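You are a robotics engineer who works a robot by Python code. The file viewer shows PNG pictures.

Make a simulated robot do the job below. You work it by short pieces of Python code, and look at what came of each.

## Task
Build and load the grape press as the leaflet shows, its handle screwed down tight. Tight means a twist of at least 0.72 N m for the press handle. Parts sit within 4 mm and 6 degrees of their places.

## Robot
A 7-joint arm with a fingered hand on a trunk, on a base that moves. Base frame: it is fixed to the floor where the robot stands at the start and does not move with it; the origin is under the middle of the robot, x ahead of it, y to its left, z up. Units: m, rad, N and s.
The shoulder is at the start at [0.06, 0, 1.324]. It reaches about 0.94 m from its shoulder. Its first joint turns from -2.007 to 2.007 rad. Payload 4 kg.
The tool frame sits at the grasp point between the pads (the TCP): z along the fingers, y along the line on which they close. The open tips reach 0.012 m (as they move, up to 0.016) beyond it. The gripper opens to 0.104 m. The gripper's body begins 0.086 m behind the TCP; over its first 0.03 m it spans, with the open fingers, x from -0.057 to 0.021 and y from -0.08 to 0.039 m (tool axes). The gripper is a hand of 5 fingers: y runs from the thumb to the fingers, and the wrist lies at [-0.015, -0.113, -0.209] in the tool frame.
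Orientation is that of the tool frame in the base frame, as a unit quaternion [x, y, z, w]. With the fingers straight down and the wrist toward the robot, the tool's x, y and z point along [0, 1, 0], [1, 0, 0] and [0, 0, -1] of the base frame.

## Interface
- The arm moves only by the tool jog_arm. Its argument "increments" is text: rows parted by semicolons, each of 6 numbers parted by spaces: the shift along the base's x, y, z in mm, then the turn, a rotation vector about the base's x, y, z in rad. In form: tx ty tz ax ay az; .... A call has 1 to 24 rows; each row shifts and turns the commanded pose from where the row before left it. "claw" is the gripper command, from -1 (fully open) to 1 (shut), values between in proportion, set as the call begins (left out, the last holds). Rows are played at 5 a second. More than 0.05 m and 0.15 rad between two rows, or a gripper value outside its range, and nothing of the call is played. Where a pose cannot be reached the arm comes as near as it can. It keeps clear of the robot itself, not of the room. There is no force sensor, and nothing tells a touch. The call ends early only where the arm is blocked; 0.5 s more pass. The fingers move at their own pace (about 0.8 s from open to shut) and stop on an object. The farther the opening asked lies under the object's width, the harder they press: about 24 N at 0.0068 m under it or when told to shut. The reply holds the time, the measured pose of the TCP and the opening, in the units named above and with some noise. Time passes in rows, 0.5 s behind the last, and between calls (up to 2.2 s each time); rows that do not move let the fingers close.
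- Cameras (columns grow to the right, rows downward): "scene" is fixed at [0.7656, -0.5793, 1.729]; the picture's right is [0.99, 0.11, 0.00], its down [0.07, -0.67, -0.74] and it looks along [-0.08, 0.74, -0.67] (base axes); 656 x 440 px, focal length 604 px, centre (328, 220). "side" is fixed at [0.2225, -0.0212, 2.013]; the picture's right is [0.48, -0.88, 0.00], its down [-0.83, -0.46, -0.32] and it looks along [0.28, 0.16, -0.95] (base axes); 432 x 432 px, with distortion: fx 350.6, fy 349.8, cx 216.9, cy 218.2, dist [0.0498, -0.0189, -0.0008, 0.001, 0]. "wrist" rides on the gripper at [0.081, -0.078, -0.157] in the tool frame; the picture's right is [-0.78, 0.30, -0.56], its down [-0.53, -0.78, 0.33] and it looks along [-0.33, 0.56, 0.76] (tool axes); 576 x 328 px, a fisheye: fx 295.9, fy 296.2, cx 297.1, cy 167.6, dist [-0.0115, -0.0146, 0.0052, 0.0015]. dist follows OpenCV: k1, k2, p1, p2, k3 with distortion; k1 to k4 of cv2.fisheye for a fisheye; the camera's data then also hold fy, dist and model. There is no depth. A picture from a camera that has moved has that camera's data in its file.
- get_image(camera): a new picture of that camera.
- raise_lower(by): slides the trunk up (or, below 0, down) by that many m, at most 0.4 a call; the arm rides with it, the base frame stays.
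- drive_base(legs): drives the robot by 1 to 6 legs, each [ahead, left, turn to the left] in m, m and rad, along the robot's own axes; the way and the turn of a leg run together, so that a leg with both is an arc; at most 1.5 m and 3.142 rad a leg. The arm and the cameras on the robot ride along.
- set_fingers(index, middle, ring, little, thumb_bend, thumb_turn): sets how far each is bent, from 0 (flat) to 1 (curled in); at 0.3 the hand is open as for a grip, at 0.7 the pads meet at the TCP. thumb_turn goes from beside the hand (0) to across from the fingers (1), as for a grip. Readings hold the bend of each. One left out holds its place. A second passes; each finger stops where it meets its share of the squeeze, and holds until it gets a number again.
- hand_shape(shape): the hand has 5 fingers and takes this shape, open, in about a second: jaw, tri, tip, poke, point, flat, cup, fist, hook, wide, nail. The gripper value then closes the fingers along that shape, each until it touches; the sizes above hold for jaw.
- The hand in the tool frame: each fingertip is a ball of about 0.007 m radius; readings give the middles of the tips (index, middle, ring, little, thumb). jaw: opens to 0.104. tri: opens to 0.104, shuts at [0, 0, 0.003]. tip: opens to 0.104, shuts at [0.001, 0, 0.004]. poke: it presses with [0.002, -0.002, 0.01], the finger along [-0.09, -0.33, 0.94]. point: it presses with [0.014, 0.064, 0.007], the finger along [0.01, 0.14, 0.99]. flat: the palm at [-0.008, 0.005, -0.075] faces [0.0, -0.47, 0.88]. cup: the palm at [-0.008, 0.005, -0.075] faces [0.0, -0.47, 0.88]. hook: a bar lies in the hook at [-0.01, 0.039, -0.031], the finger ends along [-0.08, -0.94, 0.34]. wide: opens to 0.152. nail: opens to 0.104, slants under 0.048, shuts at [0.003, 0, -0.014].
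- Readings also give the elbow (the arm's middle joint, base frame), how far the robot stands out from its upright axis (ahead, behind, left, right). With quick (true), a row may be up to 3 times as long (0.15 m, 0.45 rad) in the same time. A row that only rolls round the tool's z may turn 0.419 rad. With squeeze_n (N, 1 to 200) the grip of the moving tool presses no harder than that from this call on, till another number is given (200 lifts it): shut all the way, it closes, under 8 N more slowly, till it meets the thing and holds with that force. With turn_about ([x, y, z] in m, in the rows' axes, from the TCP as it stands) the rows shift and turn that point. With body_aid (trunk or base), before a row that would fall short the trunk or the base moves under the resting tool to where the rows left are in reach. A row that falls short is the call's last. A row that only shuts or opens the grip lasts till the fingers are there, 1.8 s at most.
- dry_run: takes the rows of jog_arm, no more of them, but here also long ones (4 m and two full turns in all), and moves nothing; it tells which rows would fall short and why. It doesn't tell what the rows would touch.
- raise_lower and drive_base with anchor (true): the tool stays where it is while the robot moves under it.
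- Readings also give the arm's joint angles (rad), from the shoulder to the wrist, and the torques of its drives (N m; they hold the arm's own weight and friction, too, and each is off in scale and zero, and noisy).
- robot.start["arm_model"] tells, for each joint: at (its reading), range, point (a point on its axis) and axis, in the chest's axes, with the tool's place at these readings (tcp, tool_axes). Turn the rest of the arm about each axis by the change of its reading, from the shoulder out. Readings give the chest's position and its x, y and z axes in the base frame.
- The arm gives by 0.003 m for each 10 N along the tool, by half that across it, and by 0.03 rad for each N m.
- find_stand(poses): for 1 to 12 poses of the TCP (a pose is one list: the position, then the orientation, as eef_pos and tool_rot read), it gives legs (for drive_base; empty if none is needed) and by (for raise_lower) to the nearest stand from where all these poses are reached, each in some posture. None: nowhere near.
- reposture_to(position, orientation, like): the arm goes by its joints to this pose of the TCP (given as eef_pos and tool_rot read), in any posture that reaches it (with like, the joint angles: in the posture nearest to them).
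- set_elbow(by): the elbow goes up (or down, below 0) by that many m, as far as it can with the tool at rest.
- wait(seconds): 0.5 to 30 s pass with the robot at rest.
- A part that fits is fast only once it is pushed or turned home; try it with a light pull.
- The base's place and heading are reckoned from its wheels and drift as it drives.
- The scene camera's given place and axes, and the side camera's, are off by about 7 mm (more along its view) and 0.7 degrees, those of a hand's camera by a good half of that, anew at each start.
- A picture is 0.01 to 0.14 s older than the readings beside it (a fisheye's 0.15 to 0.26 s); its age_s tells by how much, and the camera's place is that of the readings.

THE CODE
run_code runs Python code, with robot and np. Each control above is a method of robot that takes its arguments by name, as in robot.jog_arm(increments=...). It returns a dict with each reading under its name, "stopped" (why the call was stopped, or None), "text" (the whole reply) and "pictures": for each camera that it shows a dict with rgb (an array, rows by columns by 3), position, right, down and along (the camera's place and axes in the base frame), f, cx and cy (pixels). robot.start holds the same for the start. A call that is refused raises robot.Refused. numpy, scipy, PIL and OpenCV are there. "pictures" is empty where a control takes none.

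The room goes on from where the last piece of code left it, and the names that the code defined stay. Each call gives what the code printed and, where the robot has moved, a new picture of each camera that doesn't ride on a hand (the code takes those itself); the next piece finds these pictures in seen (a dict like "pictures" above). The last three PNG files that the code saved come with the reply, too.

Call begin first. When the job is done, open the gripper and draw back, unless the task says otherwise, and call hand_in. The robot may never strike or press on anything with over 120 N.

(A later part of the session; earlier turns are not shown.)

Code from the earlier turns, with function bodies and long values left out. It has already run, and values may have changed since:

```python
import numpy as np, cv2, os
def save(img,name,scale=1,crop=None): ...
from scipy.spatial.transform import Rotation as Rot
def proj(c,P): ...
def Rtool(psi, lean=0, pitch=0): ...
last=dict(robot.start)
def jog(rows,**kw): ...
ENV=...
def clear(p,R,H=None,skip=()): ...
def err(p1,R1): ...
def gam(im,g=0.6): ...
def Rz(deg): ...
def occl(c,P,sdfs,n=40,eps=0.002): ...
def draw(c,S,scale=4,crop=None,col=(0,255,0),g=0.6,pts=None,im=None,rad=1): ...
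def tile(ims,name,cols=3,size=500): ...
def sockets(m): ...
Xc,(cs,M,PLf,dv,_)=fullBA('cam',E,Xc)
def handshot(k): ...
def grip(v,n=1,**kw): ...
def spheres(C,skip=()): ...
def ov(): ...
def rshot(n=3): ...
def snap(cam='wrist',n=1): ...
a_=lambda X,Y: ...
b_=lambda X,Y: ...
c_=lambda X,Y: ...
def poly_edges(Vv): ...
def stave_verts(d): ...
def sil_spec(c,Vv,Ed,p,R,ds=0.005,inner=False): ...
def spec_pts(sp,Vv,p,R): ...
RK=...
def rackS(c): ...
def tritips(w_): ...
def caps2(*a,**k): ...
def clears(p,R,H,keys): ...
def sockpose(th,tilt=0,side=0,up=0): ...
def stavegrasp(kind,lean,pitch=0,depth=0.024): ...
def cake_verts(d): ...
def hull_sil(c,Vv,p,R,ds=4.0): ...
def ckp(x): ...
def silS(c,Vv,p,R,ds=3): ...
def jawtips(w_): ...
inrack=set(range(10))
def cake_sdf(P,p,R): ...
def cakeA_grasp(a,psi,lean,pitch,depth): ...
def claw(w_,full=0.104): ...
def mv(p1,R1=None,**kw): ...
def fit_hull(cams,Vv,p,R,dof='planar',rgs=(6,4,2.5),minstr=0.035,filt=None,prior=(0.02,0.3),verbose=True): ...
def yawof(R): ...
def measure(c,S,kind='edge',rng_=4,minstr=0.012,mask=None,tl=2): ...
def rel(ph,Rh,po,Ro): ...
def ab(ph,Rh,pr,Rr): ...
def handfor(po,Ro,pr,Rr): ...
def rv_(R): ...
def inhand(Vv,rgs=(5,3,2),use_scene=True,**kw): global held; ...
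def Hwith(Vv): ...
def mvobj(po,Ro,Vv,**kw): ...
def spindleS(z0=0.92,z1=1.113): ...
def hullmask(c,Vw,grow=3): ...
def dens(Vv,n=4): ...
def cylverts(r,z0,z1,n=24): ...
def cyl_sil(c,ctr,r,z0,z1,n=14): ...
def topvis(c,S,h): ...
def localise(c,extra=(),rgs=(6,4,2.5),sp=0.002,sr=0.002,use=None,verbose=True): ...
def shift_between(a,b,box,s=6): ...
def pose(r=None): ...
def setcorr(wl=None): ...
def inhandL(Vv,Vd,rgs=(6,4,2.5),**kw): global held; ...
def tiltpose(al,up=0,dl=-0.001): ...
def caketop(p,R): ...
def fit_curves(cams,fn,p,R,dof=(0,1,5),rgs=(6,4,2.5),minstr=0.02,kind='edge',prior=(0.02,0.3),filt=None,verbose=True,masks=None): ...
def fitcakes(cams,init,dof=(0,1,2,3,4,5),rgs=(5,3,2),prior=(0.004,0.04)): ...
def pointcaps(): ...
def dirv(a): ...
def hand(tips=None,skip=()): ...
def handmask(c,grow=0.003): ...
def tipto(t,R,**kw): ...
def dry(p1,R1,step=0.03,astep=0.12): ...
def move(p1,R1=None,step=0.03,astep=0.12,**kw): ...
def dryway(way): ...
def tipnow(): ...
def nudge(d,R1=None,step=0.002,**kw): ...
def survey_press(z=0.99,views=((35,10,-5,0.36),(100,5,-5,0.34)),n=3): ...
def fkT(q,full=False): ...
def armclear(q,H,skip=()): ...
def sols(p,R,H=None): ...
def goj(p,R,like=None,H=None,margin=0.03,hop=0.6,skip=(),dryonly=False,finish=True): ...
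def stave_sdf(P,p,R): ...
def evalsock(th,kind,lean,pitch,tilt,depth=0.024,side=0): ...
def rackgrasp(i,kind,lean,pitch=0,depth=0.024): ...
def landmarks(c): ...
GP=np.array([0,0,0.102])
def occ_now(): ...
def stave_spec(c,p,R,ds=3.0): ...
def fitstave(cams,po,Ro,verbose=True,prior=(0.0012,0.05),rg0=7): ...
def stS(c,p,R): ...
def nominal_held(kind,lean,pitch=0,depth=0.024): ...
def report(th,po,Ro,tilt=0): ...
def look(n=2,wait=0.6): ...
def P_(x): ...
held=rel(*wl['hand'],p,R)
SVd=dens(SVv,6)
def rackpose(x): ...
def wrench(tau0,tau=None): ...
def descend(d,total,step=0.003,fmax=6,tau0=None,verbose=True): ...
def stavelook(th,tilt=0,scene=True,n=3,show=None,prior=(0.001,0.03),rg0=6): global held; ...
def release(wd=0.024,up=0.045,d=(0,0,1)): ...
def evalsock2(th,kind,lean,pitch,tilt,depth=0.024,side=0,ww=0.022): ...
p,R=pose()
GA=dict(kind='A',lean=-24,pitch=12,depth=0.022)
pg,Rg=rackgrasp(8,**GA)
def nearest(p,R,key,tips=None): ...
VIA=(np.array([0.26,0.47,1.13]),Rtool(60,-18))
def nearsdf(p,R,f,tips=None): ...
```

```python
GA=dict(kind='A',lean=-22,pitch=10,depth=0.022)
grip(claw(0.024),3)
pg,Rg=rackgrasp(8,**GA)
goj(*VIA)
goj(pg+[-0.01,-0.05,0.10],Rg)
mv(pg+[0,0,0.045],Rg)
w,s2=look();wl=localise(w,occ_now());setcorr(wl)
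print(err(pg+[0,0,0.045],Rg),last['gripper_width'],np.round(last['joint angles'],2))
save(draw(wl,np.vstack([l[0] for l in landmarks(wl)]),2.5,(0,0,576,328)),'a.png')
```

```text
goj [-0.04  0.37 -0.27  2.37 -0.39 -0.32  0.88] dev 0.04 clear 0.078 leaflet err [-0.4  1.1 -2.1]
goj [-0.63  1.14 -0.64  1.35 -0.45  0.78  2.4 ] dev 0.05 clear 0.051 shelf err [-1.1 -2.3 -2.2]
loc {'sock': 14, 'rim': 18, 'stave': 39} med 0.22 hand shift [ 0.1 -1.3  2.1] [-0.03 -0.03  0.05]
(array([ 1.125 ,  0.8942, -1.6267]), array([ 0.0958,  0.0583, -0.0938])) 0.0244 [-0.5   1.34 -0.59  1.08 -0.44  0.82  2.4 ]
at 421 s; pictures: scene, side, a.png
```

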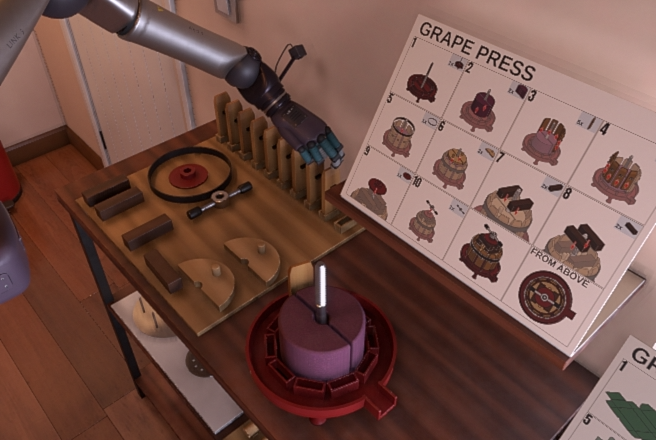

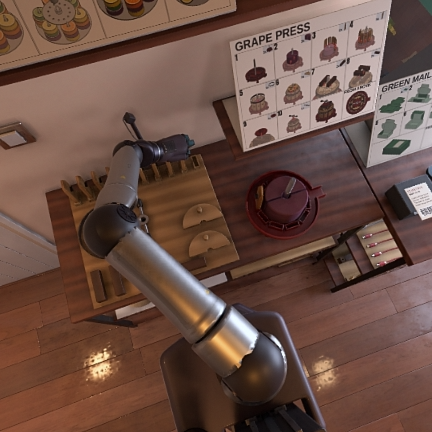

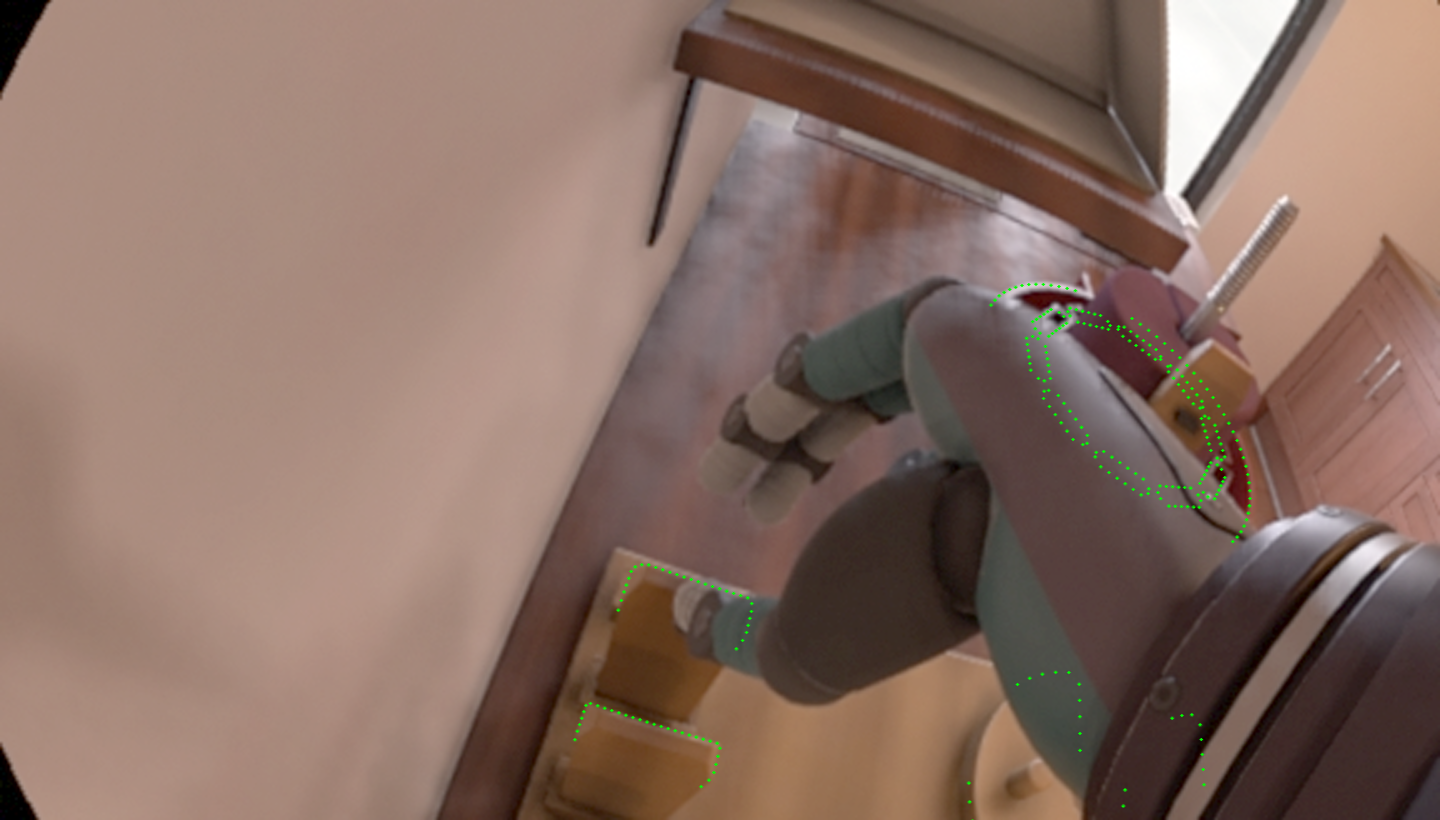

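```python
def grab(i,GA,sq=None):
    global held
    pg,Rg=rackgrasp(i,**GA)
    mv(pg+[0,0,0.027],Rg,margin=0.001,fix=2)
    mv(pg,Rg,step=0.008,margin=0.001,fix=2)
    print('at grasp',err(pg,Rg)[0].round(1))
    grip(1,3,**({} if sq is None else dict(squeeze_n=sq)));print('width',last['gripper_width'],np.round(last['fingertips'],4)[[0,1,4]].tolist())
    held=nominal_held(**GA);inrack.discard(i)
    nudge([0,0,0.012],step=0.004);nudge([0,0,0.028],step=0.007)
    print('width',last['gripper_width'])
grab(8,GA)
w,s2=look();po,Ro=ab(*w['hand'],*held)
tile([draw(w,stS(w,po,Ro),5,(190,140,370,320)),draw(s2,stS(s2,po,Ro),7,(270,110,370,230))],'a.png',2,750)
```

```text
at grasp [-1.1  0.4  0.5]
width 0.0038 [[0.01, 0.0092, 0.0042], [-0.0062, 0.0102, 0.0035], [0.0003, -0.0119, 0.0025]]
width 0.0035
at 431 s; pictures: scene, side, a.png
```

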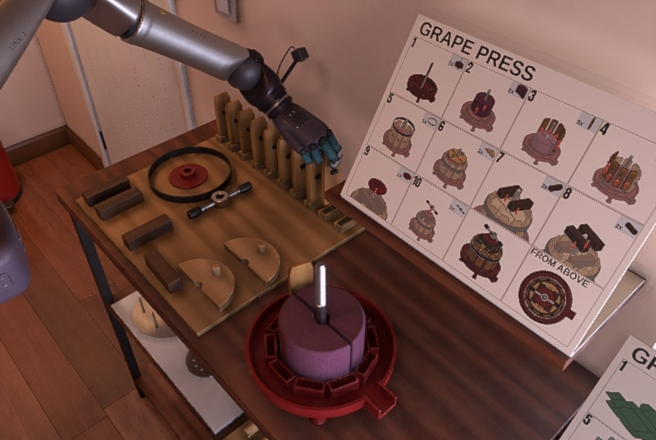

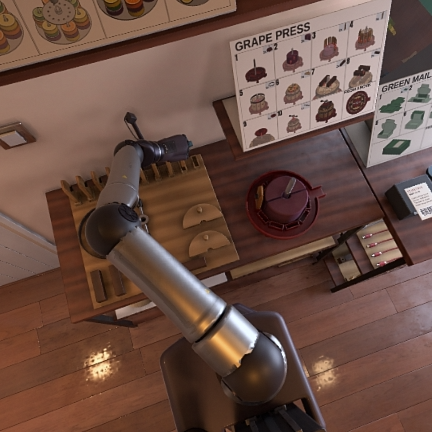

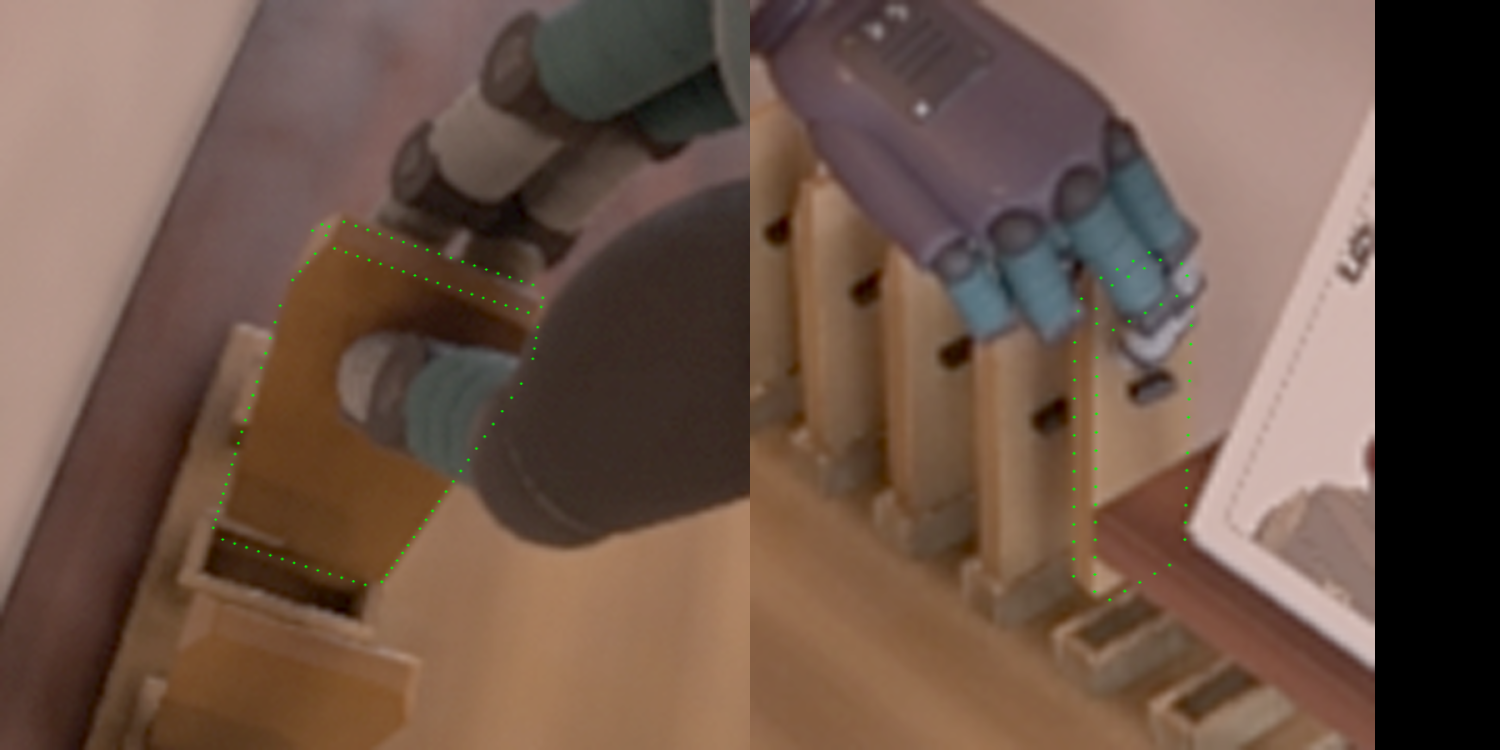

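```python
def leave_rack():
    setcorr();p,R=pose()
    mv(p+[0,0,0.04],H=Hwith(SVd),margin=0.002)
    mv(p+[0.0,-0.10,0.10],H=Hwith(SVd),margin=0.002)
leave_rack()
VIA=(np.array([0.26,0.47,1.15]),Rtool(60,-18))
goj(*VIA,H=Hwith(SVd))
th=126
for up in (0.135,0.10,0.07):
    po,Ro=sockpose(th,3,0,up);ph,Rh=handfor(po,Ro,*held);print(up,clears(ph,Rh,Hwith(SVd),['shelf','leaflet','spindle','staves','cakeA']))
po,Ro=sockpose(th,3,0,0.135);ph,Rh=handfor(po+[-0.05,-0.02,0],Ro,*held)
print(clear(ph,Rh,Hwith(SVd)))
print(goj(ph,Rh,H=Hwith(SVd),dryonly=True))
```

```text
goj [-0.33  0.35 -0.58  2.36 -0.68 -0.31  1.22] dev 0.03 clear 0.073 rack err [ 0.9 -1.  -1.4]
0.135 {'shelf': 41.5, 'leaflet': 47.6, 'spindle': 58.6, 'staves': 13.8, 'cakeA': 50.0}
0.1 {'shelf': 32.7, 'leaflet': 36.1, 'spindle': 38.5, 'staves': 8.9, 'cakeA': 16.7}
0.07 {'shelf': 19.3, 'leaflet': 23.5, 'spindle': 22.4, 'staves': 8.5, 'cakeA': 8.8}
(np.float64(0.012483824338582552), 'staves')
(array([ 0.85  ,  0.8459,  0.1   ,  1.4847, -2.2164, -1.2119,  1.3697]), np.float64(0.8033507408175545), (np.float64(0.01246286800900935), 'staves'))
at 437 s; pictures: scene, side
```

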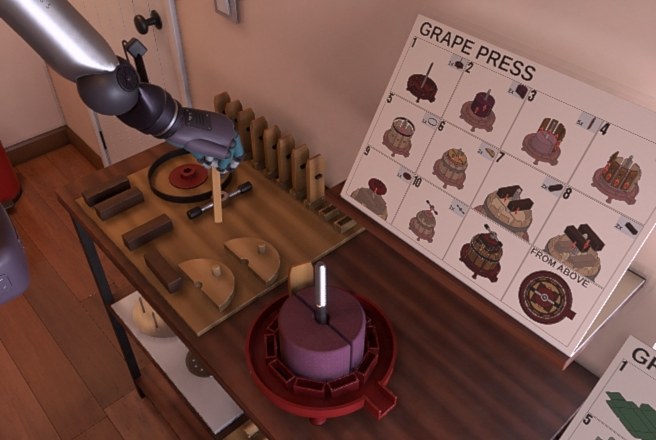

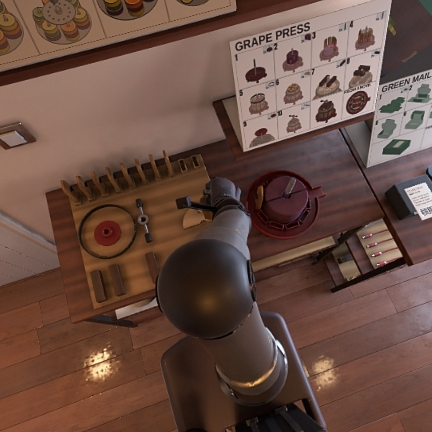

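```python
po,Ro=sockpose(th,3,0,0.155);ph,Rh=handfor(po+[-0.04,-0.02,0],Ro,*held)
goj(ph,Rh,H=Hwith(SVd))
mvobj(*sockpose(th,3,0,0.14),SVd)
mvobj(*sockpose(th,3,0,0.10),SVd,margin=0.005)
wl,s2,po,Ro=stavelook(th,3,show='a.png')
print(np.round(last['joint angles'],2))
```

```text
Traceback (most recent call last):
  File "code94", line 2, in <module>
    goj(ph,Rh,H=Hwith(SVd))
    ~~~^^^^^^^^^^^^^^^^^^^^
  File "code70", line 35, in goj
    else: raise RuntimeError(f'no joint path {why}')
          ^^^^^^^^^^^^^^^^^^^^^^^^^^^^^^^^^^^^^^^^^^
RuntimeError: no joint path [(np.float64(0.65), array([ 0.63,  0.84, -0.25,  1.45, -2.02, -1.4 ,  1.32]), (np.float64(0.003393179811017666), 'shelf')), (np.float64(0.67), array([ 0.41,  0.91, -0.6 ,  1.45, -1.81, -1.57,  1.25]), (np.float64(-0.0072562052266592625), 'shelf')), (np.float64(0.83), array([ 0.86,  0.82,  0.1 ,  1.45, -2.24, -1.25,  1.41]), (np.float64(0.017922923969810746), 'shelf')), (np.float64(0.91), array([ 0.86,  0.82,  0.1 ,  1.45,  0.91,  1.25, -1.73]), (np.float64(0.00022772998008946388), 'staves'))]
at 437 s; pictures: none, as the robot has not moved
```

```python
def stage(ph,Rh,H,offs,**kw):
    for o in offs:
        try:
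            q,c,d=goj(ph+np.array(o),Rh,H=H,dryonly=True,**kw)
        except RuntimeError as e: continue
        print('stage',o);return goj(ph+np.array(o),Rh,H=H,**kw)
    raise RuntimeError('no staging')
po,Ro=sockpose(th,3,0,0.15);ph,Rh=handfor(po,Ro,*held)
stage(ph,Rh,Hwith(SVd),[(-0.07,-0.04,0.01),(-0.10,-0.05,0.01),(-0.13,-0.06,0.01),(-0.16,-0.06,0.01)])
mvobj(*sockpose(th,3,0,0.145),SVd)
mvobj(*sockpose(th,3,0,0.10),SVd,margin=0.005)
wl,s2,po,Ro=stavelook(th,3,show='a.png')
print(np.round(last['joint angles'],2))
```

```text
stage (-0.07, -0.04, 0.01)
goj [ 0.58  0.75 -0.29  1.6  -2.   -1.38  1.26] dev 0.04 clear 0.03 shelf err [-1.8  0.2  0.6]
loc {'sock': 3, 'rim': 21, 'plate': 37, 'block': 74, 'stave': 102} med 0.19 hand shift [-0.8 -1.5 -0. ] [ 0.06 -0.02  0.07]
stave fit [(52, np.float64(0.13)), (40, np.float64(0.44))] [-0.3  1.2  1.2] [ 3.1  4.6 -0.9]
foot in socket frame [ -9.3   5.5 102.2] ang [ 2.7   4.92 -0.76]
[ 0.66  1.03 -0.28  1.27 -1.98 -1.42  1.3 ]
at 445 s; pictures: scene, side, a.png
```

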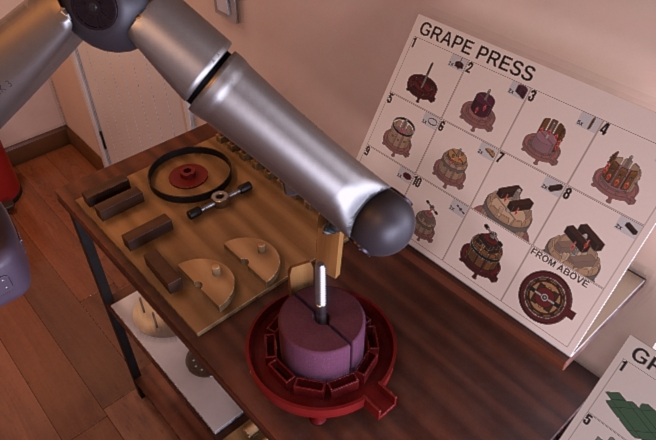

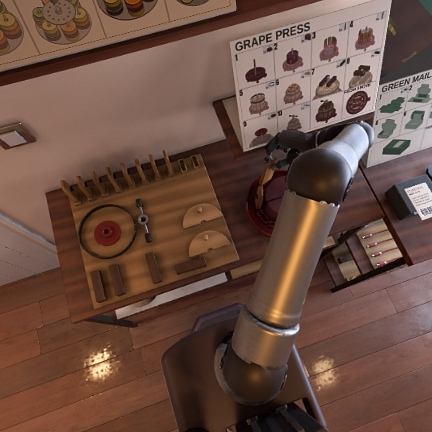

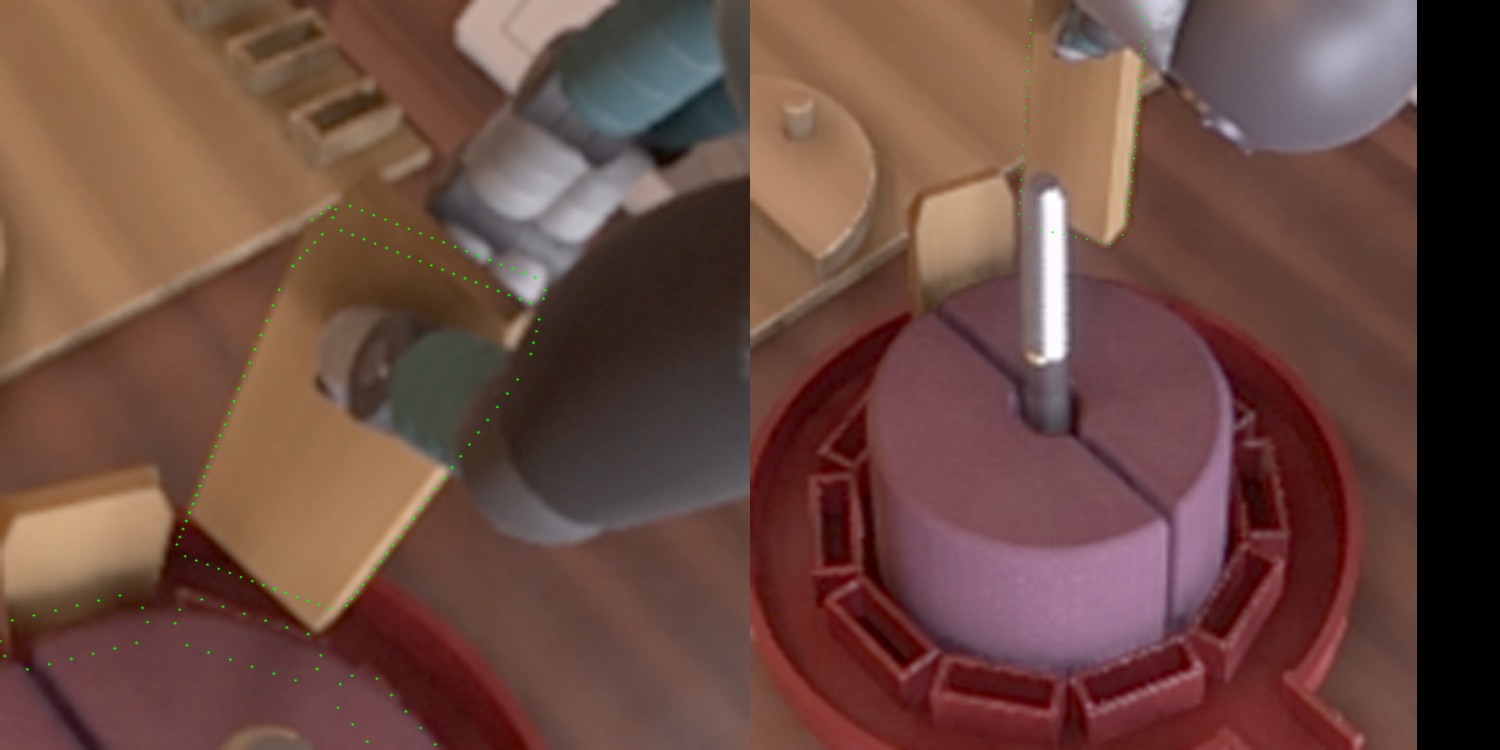

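```python
print(last['gripper_width'],np.round(last['fingertips'],4),last['bend'])
best=[]
for yaw in (-30,-20,-10,10,20,30):
    R2=Ro@Rz(yaw);g0=po+Ro@GP;p2=g0-R2@GP
    p3,R3=fitstave([wl,s2],p2,R2,prior=(0.002,0.08),rg0=6)
    report(th,p3,R3,3);best.append((p3,R3))
save(gam(wl['rgb'],0.6),'a.png',6,(200,130,380,300))
```

```text
0.0038 [[ 0.0072  0.0107  0.0049]
 [-0.0074  0.0079  0.0035]
 [-0.0241 -0.0038 -0.067 ]
 [-0.0372 -0.0054 -0.0709]
 [ 0.006  -0.0102  0.0031]] [0.66, 0.7, 1.0, 1.0, 0.67, 0.99]
stave fit [(82, np.float64(0.22)), (40, np.float64(0.29))] [-1.6 -1.4  1.8] [ 0.7 -1.   2.5]
foot in socket frame [ -9.1   5.2 104. ] ang [  1.87   4.29 -28.25]
stave fit [(84, np.float64(0.16)), (33, np.float64(0.48))] [-1.2 -1.2  2.8] [ 0.5 -0.5 -4. ]
foot in socket frame [ -9.6   5.2 105.1] ang [  2.05   4.8  -24.78]
stave fit [(51, np.float64(0.11)), (33, np.float64(0.93))] [ 0.5 -0.7 -0.2] [ 0.3 -1.2 -0.7]
foot in socket frame [ -6.8   4.9 102. ] ang [  2.42   3.95 -11.46]
stave fit [(70, np.float64(0.36)), (23, np.float64(0.46))] [ 1.3 -1.2  1.2] [ 2.6  5.  -3.6]
foot in socket frame [-17.1   7.9 104.3] ang [5.18 9.92 5.71]
stave fit [(59, np.float64(0.14)), (35, np.float64(0.47))] [-3.1  0.5  1. ] [1.4 2.6 1.9]
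foot in socket frame [-17.6   5.7 103.6] ang [ 4.61  7.14 21.16]
stave fit [(60, np.float64(0.24)), (30, np.float64(0.37))] [-1.8  1.  -1.5] [ 1.7  1.8 -0.5]
foot in socket frame [-15.7   6.6 101.1] ang [ 5.13  6.31 28.71]
at 445 s; pictures: a.png
```

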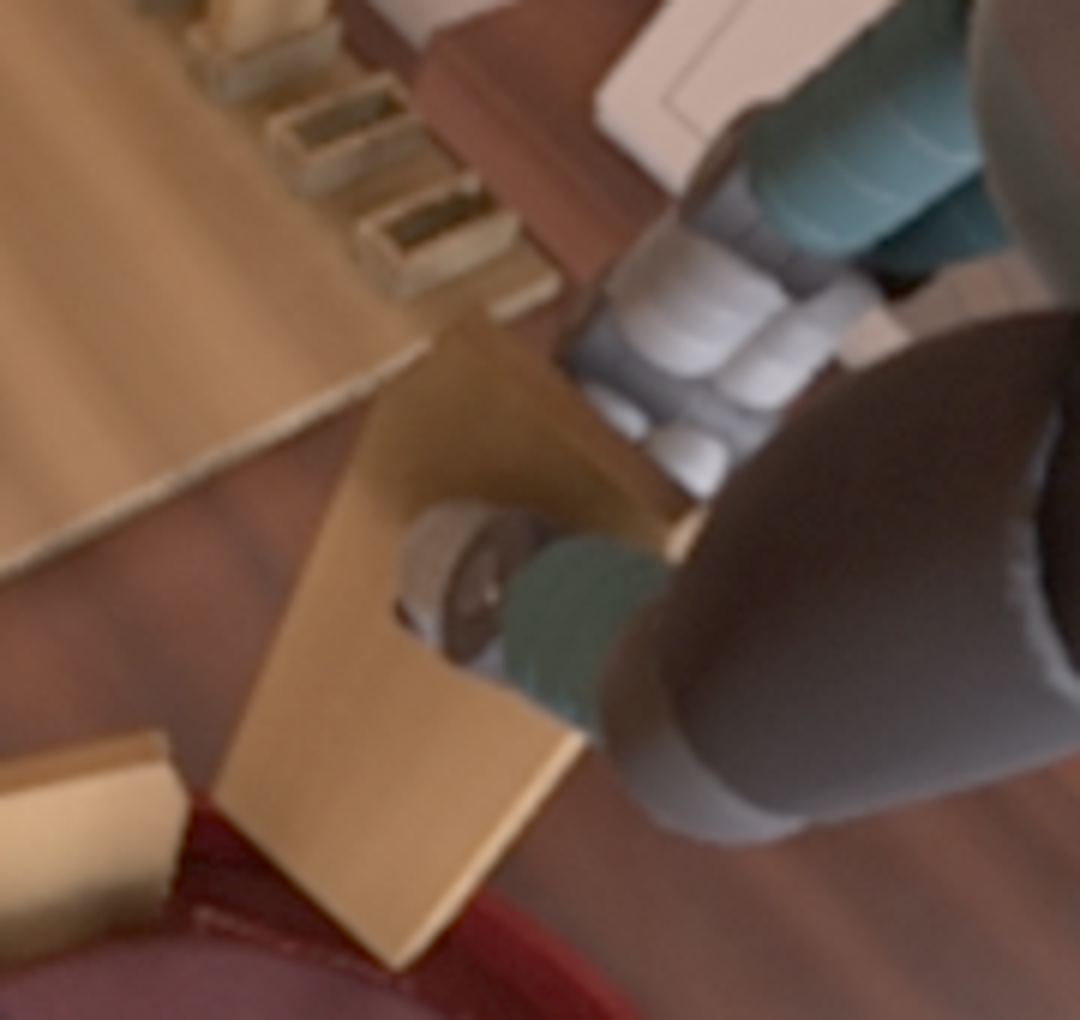

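```python
held=rel(*wl['hand'],*best[0])
wl,s2,po,Ro=stavelook(th,3,show='a.png',prior=(0.002,0.05),rg0=4)
print(last['gripper_width'],np.round(last['fingertips'],4)[[0,1,4]])
def evalheld(th,tilt,side=0,ww=0.022):
    o=[]
    for up,w_ in ((0.06,0.010),(0.04,0.010),(0.027,0.010),(0.012,0.010),(0.0,0.010),(0,ww),(0.015,ww),(0.03,ww)):
        p,R=handfor(*sockpose(th,tilt,side,up),*held);c=clears(p,R,hand(tritips(w_)),['shelf','leaflet','spindle','staves'])
        o.append((min(c['shelf'],c['leaflet']),c['spindle'],c['staves']))
    return o
for t_ in (126,90,54,18):
    for tilt in (0,3): print(t_,tilt,evalheld(t_,tilt))
```

```text
loc {'sock': 3, 'rim': 21, 'plate': 37, 'block': 73, 'stave': 104} med 0.18 hand shift [-0.8 -1.5 -0.2] [ 0.07 -0.02  0.06]
stave fit [(10, np.float64(0.73)), (11, np.float64(0.49))] [ 0.8 -0.9  0.4] [-0.8  0.4  0.7]
foot in socket frame [-10.2   3.2 104.4] ang [  1.23   4.87 -27.56]
0.0035 [[ 0.0093  0.0015  0.0016]
 [-0.0127  0.0131  0.0061]
 [-0.0128 -0.0094  0.0002]]
126 0 [(2.0, 40.5, 37.8), (-11.5, 40.3, 24.3), (-13.7, 40.3, 20.7), (-16.9, 40.3, 17.3), (-16.2, 40.3, 16.8), (-16.2, 39.1, 18.0), (-15.8, 39.1, 19.4), (-13.0, 39.1, 22.9)]
126 3 [(6.7, 34.0, 37.6), (-5.4, 33.9, 22.1), (-8.1, 33.9, 17.6), (-12.1, 33.9, 14.2), (-12.3, 33.9, 13.5), (-12.3, 32.9, 14.6), (-9.9, 32.9, 16.4), (-7.2, 32.9, 19.8)]
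90 0 [(-2.5, 40.5, 74.8), (-9.2, 40.3, 68.4), (-9.2, 40.3, 66.0), (-5.2, 40.3, 65.6), (-5.2, 40.3, 65.6), (-5.2, 39.1, 67.7), (-8.0, 39.1, 67.7), (-12.0, 39.1, 68.2)]
90 3 [(4.3, 34.0, 72.7), (-1.6, 33.9, 64.9), (-1.6, 33.9, 62.3), (2.5, 33.9, 61.9), (3.9, 33.9, 61.9), (3.9, 32.9, 63.6), (-1.5, 32.9, 63.6), (-4.3, 32.9, 64.7)]
54 0 [(20.4, 40.5, 109.5), (17.7, 40.3, 105.5), (17.7, 40.3, 104.8), (21.2, 40.3, 104.8), (26.1, 40.3, 104.8), (22.7, 39.1, 103.0), (16.8, 39.1, 103.0), (15.0, 39.1, 103.0)]
54 3 [(25.6, 34.0, 106.0), (23.9, 33.9, 102.0), (23.9, 33.9, 101.3), (26.2, 33.9, 101.3), (31.1, 33.9, 101.3), (27.7, 32.9, 99.7), (22.2, 32.9, 99.7), (21.3, 32.9, 99.7)]
18 0 [(67.4, 40.5, 134.5), (67.9, 40.3, 131.1), (70.3, 40.3, 129.5), (73.2, 40.3, 127.8), (75.2, 40.3, 125.5), (73.2, 39.1, 124.3), (70.0, 39.1, 125.6), (66.3, 39.1, 126.8)]
18 3 [(69.4, 34.0, 129.9), (69.8, 33.9, 126.4), (72.1, 33.9, 124.3), (75.3, 33.9, 121.4), (77.3, 33.9, 119.1), (75.4, 32.9, 118.0), (71.8, 32.9, 120.5), (68.0, 32.9, 122.0)]
at 445 s; pictures: scene, side, a.png
```

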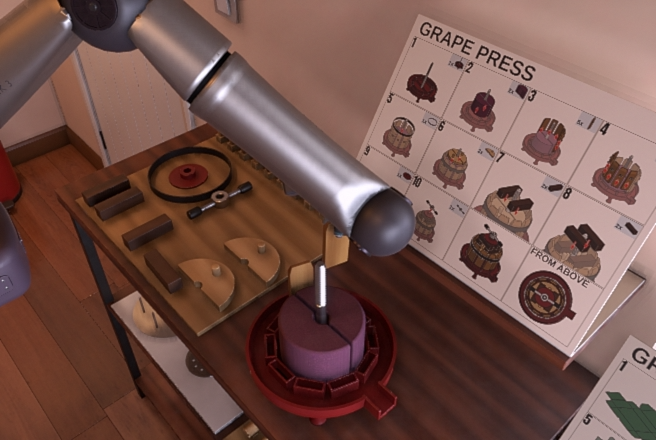

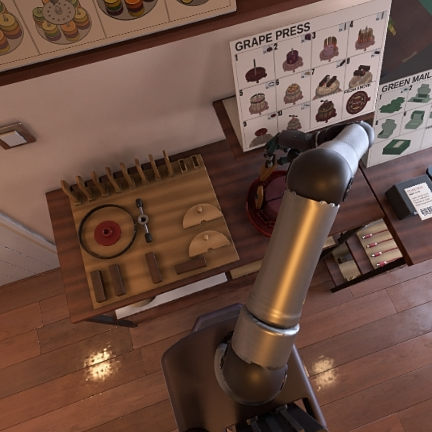

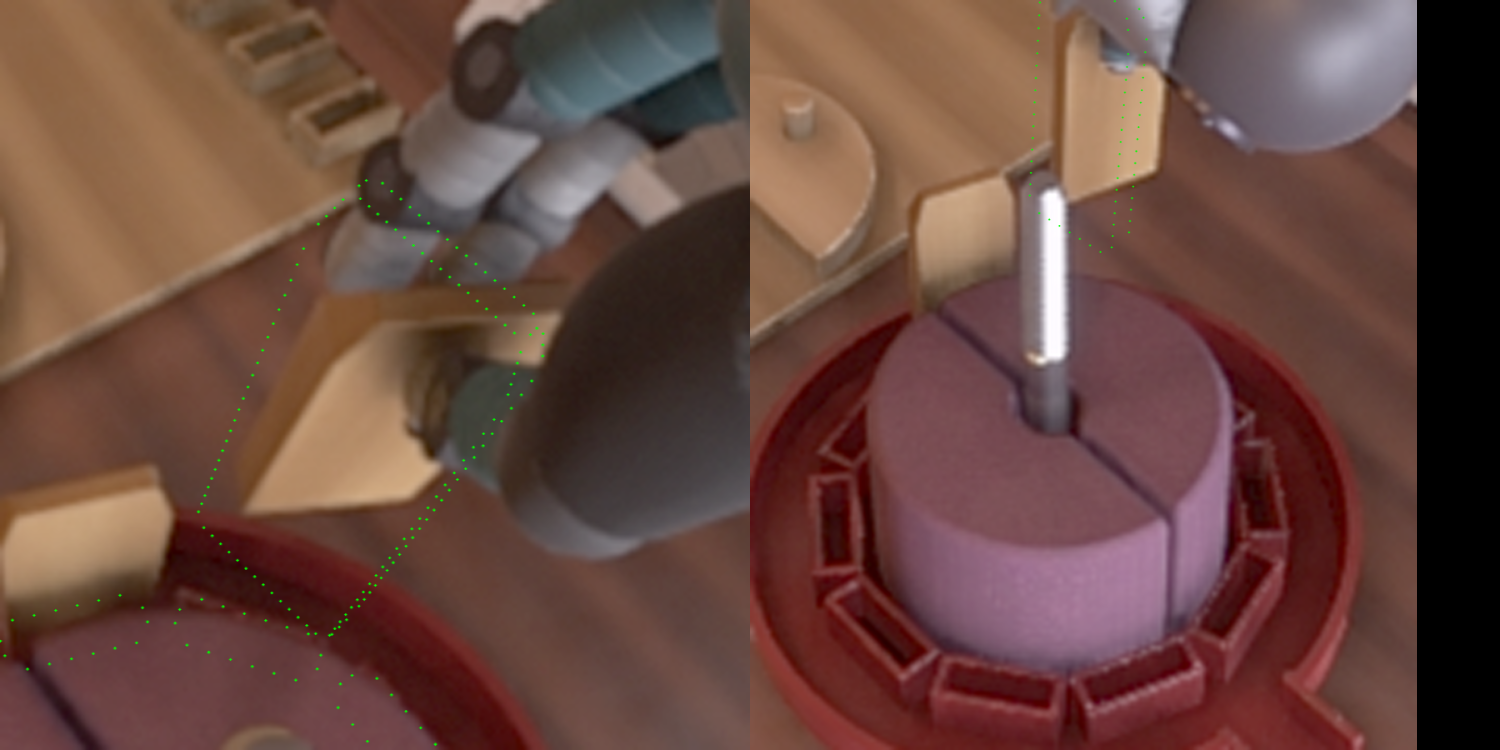

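```python
ims=[]
for k in range(4):
    r=jog([np.zeros(6)],squeeze_n=8)
    print(r['time'],last['gripper_width'],np.round(np.array(last['fingertips'])*1000,1)[[0,1,4]].tolist(),last['bend'])
    ims.append(gam(snap('wrist')['rgb'][130:300,200:380],0.6))
tile(ims,'a.png',4,380)
```

```text
446.1 0.0058 [[8.1, 8.7, 4.0], [-8.2, 9.5, 3.7], [0.1, -12.9, 3.3]] [0.69, 0.69, 1.0, 1.0, 0.66, 1.0]
446.6 0.0054 [[9.1, 9.0, 3.7], [-8.1, 9.4, 3.7], [0.3, -13.2, 2.9]] [0.67, 0.69, 1.0, 1.0, 0.66, 1.0]
446.9 0.006 [[9.1, 9.0, 3.7], [-8.1, 9.4, 3.7], [0.3, -13.2, 2.9]] [0.68, 0.69, 1.0, 1.0, 0.66, 1.0]
447.2 0.006 [[9.1, 9.0, 3.7], [-8.1, 9.4, 3.7], [0.3, -13.2, 2.9]] [0.68, 0.69, 1.0, 1.0, 0.66, 1.0]
at 447 s; pictures: scene, side, a.png
```

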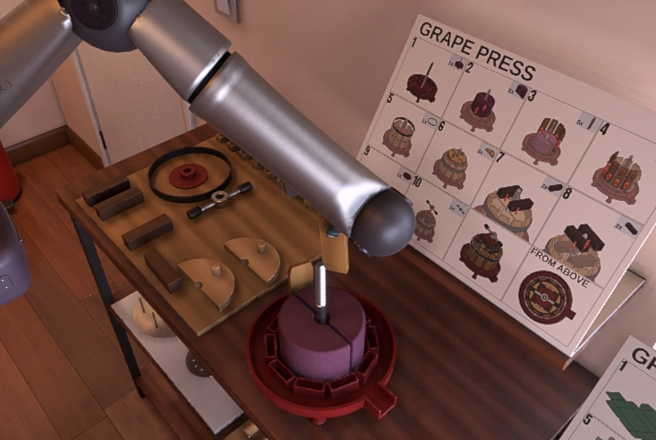

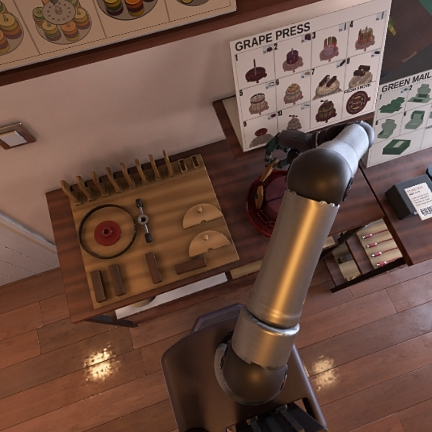

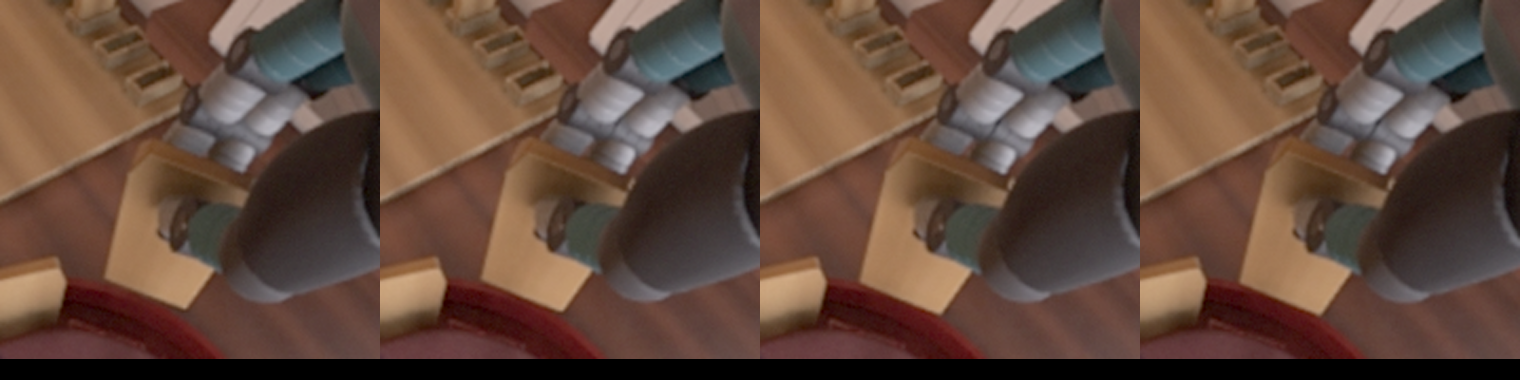

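```python
w,s2=look(3)
h0=nominal_held(**GA);po,Ro=ab(*w['hand'],*h0)
wl=localise(w,[SVd@Ro.T+po]+occ_now());setcorr(wl);po,Ro=ab(*wl['hand'],*h0)
def stavescore(cams,p,R):
    o=0
    for c in cams:
        S=stS(c,p,R);ok,q,n,st=measure(c,S,'edge',1.5,0.03)
        ok&=~occl(c,S[:,:3],[ENV['cakeA'],ENV['spindle'],ENV['shelf'],ENV['staves']],70,0.001)&(S[:,2]>0.937)
        r_=np.abs(((proj(c,S[:,:3])-q)*n).sum(1));o+=(ok*np.exp(-r_**2/0.5)*np.minimum(1,st/0.08)).sum()
    return o
def multifit(cams,po,Ro,xs=(-10,-5,0,5,10),ys=(-10,-5,0,5),dz=(0,)):
    res=[]
    for ax in xs:
        for ay in ys:
            for d in dz:
                R2=Ro@Rot.from_rotvec(np.radians([ax,ay,0])).as_matrix();p2=po+Ro@GP-R2@GP+Ro[:,2]*d
                try: p3,R3=fitstave(cams,p2,R2,prior=(0.002,0.08),rg0=6,verbose=False)
                except Exception: continue
                res.append((stavescore(cams,p3,R3),p3,R3))
    res.sort(key=lambda a:-a[0]);return res
res=multifit([wl,s2],po,Ro)
for sc,p3,R3 in res[:5]: print(round(sc,1),end=' ');report(th,p3,R3,3)
_,po,Ro=res[0];held=rel(*wl['hand'],po,Ro)
tile([draw(wl,stS(wl,po,Ro),5,(190,140,370,320)),draw(s2,stS(s2,po,Ro),7,(280,190,400,310))],'a.png',2,750)
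print(last['gripper_width'],np.round(np.array(last['fingertips'])*1000,1)[[0,1,4]].tolist())
```

```text
loc {'sock': 2, 'rim': 22, 'plate': 37, 'block': 73, 'stave': 104} med 0.18 hand shift [-0.8 -1.4 -0. ] [ 0.07 -0.02  0.07]
66.8 foot in socket frame [  4.2  -6.1 101.6] ang [-2.01 -3.61 -3.22]
66.4 foot in socket frame [  4.2  -6.1 101.5] ang [-2.04 -3.57 -3.11]
65.9 foot in socket frame [  4.2  -6.  101.7] ang [-2.01 -3.63 -3.12]
65.7 foot in socket frame [  4.2  -6.1 101.7] ang [-2.02 -3.67 -3.08]
65.5 foot in socket frame [  4.2  -6.  101.7] ang [-2.02 -3.66 -2.96]
0.006 [[9.1, 9.0, 3.7], [-8.1, 9.4, 3.7], [0.3, -13.2, 2.9]]
at 448 s; pictures: scene, side, a.png
```

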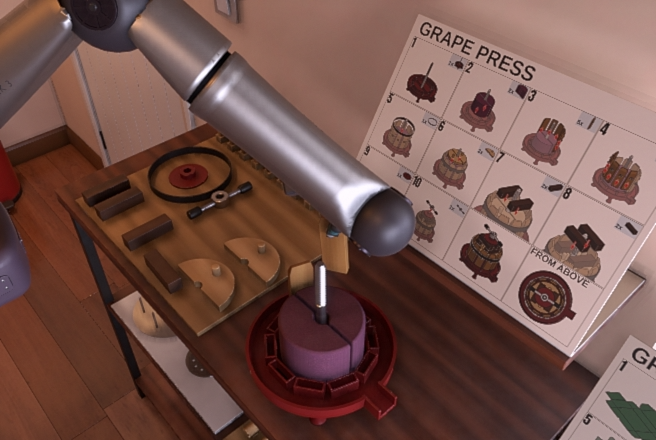

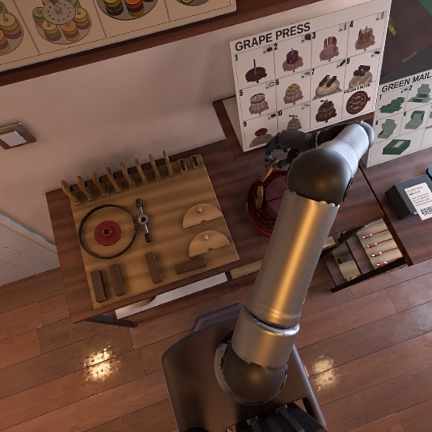

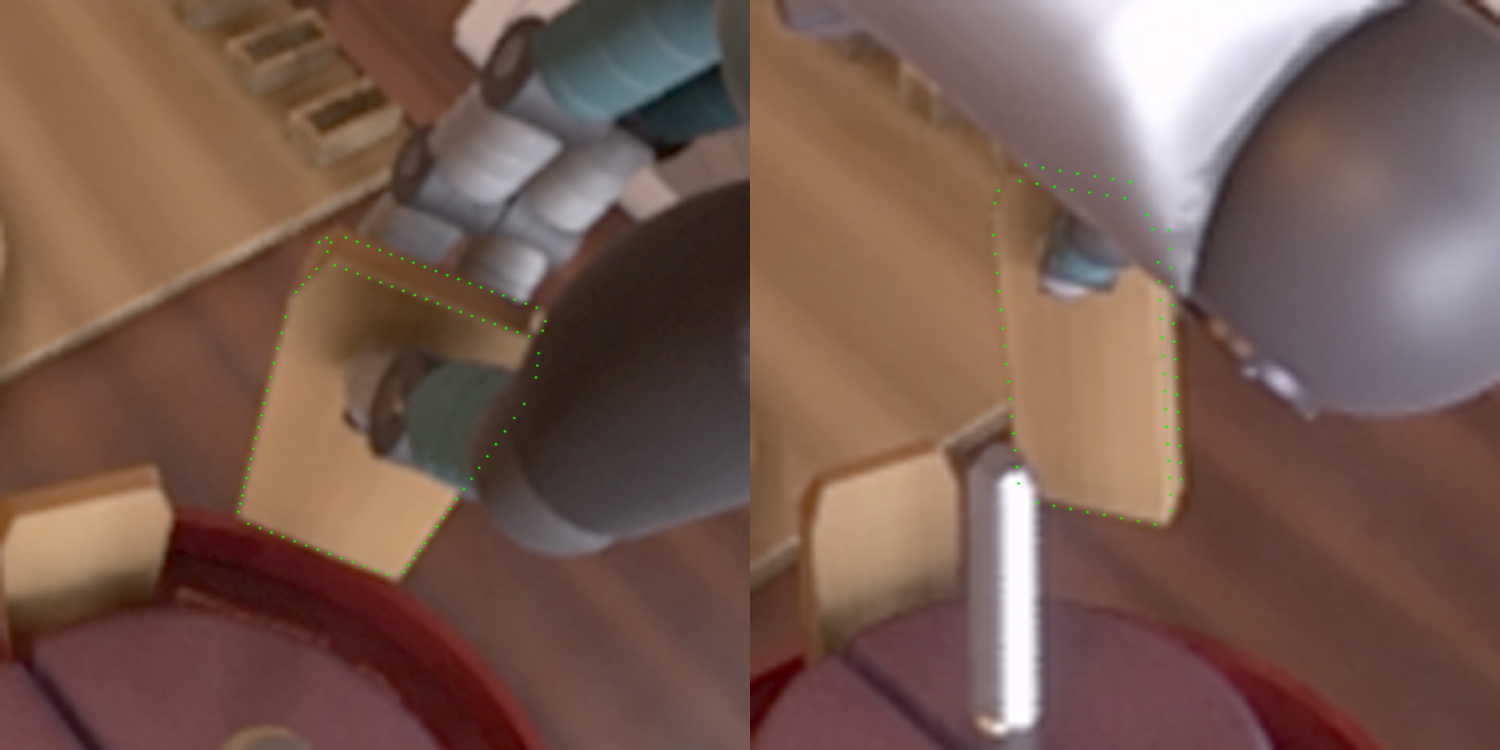

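```python
for t_ in (126,90):
    for tilt,side in ((3,0),(4,0),(4,2),(4,-2),(5,0)): print(t_,tilt,side,evalheld(t_,tilt,side))
print(M['sock'])
```

```text
126 3 0 [(9.7, 25.2, 38.1), (1.5, 24.0, 24.3), (-1.2, 24.0, 19.7), (-4.1, 20.6, 19.4), (-4.1, 17.5, 19.4), (-4.1, 17.5, 21.1), (-4.1, 21.9, 21.1), (-0.5, 22.0, 21.8)]
126 4 0 [(11.1, 22.7, 38.1), (3.5, 21.6, 24.5), (1.1, 21.6, 20.1), (-1.7, 19.5, 19.7), (-1.7, 16.9, 18.7), (-1.7, 16.9, 21.9), (-1.7, 19.6, 21.9), (1.6, 19.6, 22.4)]
126 4 2 [(7.4, 25.1, 40.3), (-0.3, 24.3, 27.5), (-2.8, 24.3, 23.5), (-5.3, 24.3, 22.7), (-4.8, 24.1, 21.7), (-4.8, 22.4, 25.1), (-5.3, 22.4, 25.1), (-2.3, 22.4, 25.6)]
126 4 -2 [(14.7, 20.8, 36.0), (6.9, 19.5, 21.5), (4.8, 19.5, 16.6), (2.0, 13.5, 16.3), (2.0, 9.7, 15.6), (2.0, 9.7, 18.7), (2.2, 15.0, 18.7), (5.3, 17.4, 19.3)]
126 5 0 [(12.6, 20.2, 38.2), (5.5, 19.3, 24.8), (3.3, 19.3, 20.6), (0.7, 18.4, 18.7), (0.7, 16.4, 17.5), (0.7, 16.4, 21.1), (0.7, 17.3, 22.7), (3.8, 17.3, 23.2)]
90 3 0 [(4.1, 25.2, 70.2), (-1.1, 24.0, 63.0), (-1.0, 24.0, 61.0), (4.8, 20.6, 60.9), (9.8, 17.5, 60.9), (7.8, 17.5, 58.9), (1.0, 21.9, 58.9), (-4.1, 22.0, 59.2)]
90 4 0 [(6.4, 22.7, 69.5), (1.4, 21.6, 62.3), (1.4, 21.6, 60.3), (7.0, 19.5, 60.2), (12.1, 16.9, 60.2), (10.1, 16.9, 58.4), (2.7, 19.6, 58.4), (-1.6, 19.6, 58.6)]
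90 4 2 [(6.2, 25.1, 72.6), (1.3, 24.3, 65.6), (1.4, 24.3, 63.8), (7.4, 24.3, 63.7), (12.5, 24.1, 63.7), (10.6, 22.4, 61.9), (3.2, 22.4, 61.9), (-1.7, 22.4, 62.1)]
90 4 -2 [(6.6, 20.8, 66.5), (1.5, 19.5, 59.0), (1.5, 19.5, 57.0), (6.7, 13.5, 56.9), (11.7, 9.7, 56.9), (9.8, 9.7, 54.9), (2.4, 15.0, 54.9), (-1.5, 17.4, 55.2)]
90 5 0 [(8.7, 20.2, 68.9), (3.9, 19.3, 61.6), (3.9, 19.3, 59.7), (9.3, 18.4, 59.6), (14.5, 16.4, 59.6), (12.4, 16.4, 57.9), (4.8, 17.3, 57.9), (0.9, 17.3, 58.2)]
[0.5143 0.4725 0.9338 0.0031 0.0741 0.0895 0.0216]
at 448 s; pictures: none, as the robot has not moved
```

```python
setcorr()
Hh=Hwith(SVd)
for t_ in (126,108,90,72,54):
    po,Ro=sockpose(t_,2,0,0.135);ph,Rh=handfor(po-Ro[:,0]*0.012,Ro,*held);print(t_,clears(ph,Rh,Hh,['shelf','leaflet','spindle','staves','cakeA']))
way=[handfor(sockpose(t_,2,0,0.135)[0]-sockpose(t_)[1][:,0]*0.012,sockpose(t_,2,0,0.135)[1],*held) for t_ in (120,90,54)]
print(dryway(way+[handfor(*sockpose(54,1,0,0.0),*held)]))
print([(round(c,2),q.round(2)) for c,q in sols(*handfor(*sockpose(54,1,0,0.03),*held))][:4],np.round(last['joint angles'],2))
```

```text
126 {'shelf': 50.8, 'leaflet': 56.6, 'spindle': 51.3, 'staves': 12.9, 'cakeA': 48.9}
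108 {'shelf': 45.8, 'leaflet': 51.7, 'spindle': 51.3, 'staves': 31.0, 'cakeA': 48.9}
90 {'shelf': 48.3, 'leaflet': 52.6, 'spindle': 51.3, 'staves': 51.7, 'cakeA': 48.9}
72 {'shelf': 45.8, 'leaflet': 51.7, 'spindle': 51.3, 'staves': 71.9, 'cakeA': 48.9}
54 {'shelf': 50.5, 'leaflet': 56.3, 'spindle': 51.3, 'staves': 90.7, 'cakeA': 48.9}
(True, 'every row is in reach\n')
[(np.float64(0.2), array([ 0.66,  0.96, -0.25,  1.68, -1.13, -0.66,  1.33])), (np.float64(0.21), array([ 0.41,  1.06, -0.6 ,  1.68, -1.03, -0.87,  1.49])), (np.float64(0.23), array([ 0.93,  0.94,  0.1 ,  1.68, -1.18, -0.46,  1.16])), (np.float64(0.32), array([ 0.15,  1.3 , -1.  ,  1.68, -0.85, -1.15,  1.72]))] [ 0.66  1.03 -0.28  1.27 -1.98 -1.42  1.3 ]
at 448 s; pictures: scene, side
```

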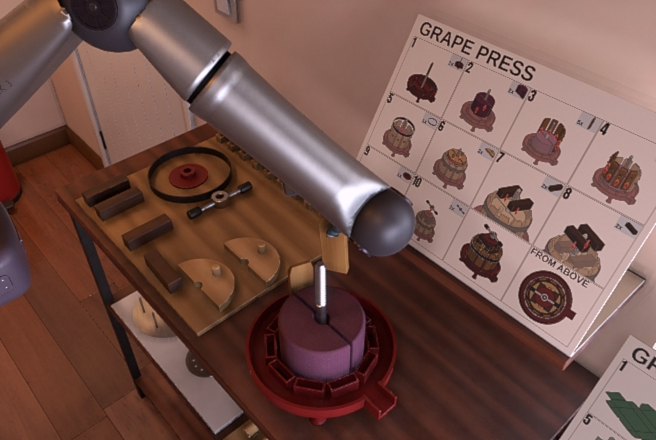

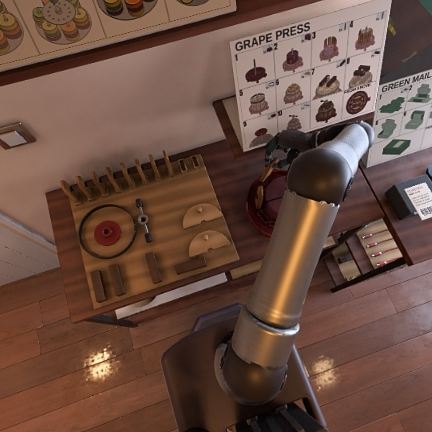

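```python
for p_,R_ in way: mv(p_,R_,H=Hh,margin=0.004,step=0.015,astep=0.08,fix=0)
th=54
mvobj(*sockpose(th,1,0,0.095),SVd,margin=0.004,step=0.015)
print(last['gripper_width'],np.round(np.array(last['fingertips'])*1000,1)[[0,1,4]].tolist())
wl,s2,po,Ro=stavelook(th,1,show='b.png')
tile([draw(wl,np.vstack([stS(wl,po,Ro),sockets(M['sock'])]),5,(190,140,370,320)),draw(s2,stS(s2,po,Ro),7,(310,220,430,340))],'a.png',2,750)
```

```text
0.0047 [[9.1, 9.0, 3.7], [-8.1, 9.6, 3.8], [0.2, -13.1, 2.9]]
loc {'sock': 2, 'rim': 25, 'plate': 6, 'stave': 3, 'shelf': 9} med 0.14 hand shift [-0.5 -0.4  1.1] [-0.02  0.03 -0.03]
stave fit [(48, np.float64(0.11)), (30, np.float64(0.11))] [-0.2 -0.2  1.3] [-0.  -1.7 -0.9]
foot in socket frame [ 2.   0.6 97.8] ang [ 0.15 -2.14 -1.05]
at 455 s; pictures: scene, side, b.png, a.png
```

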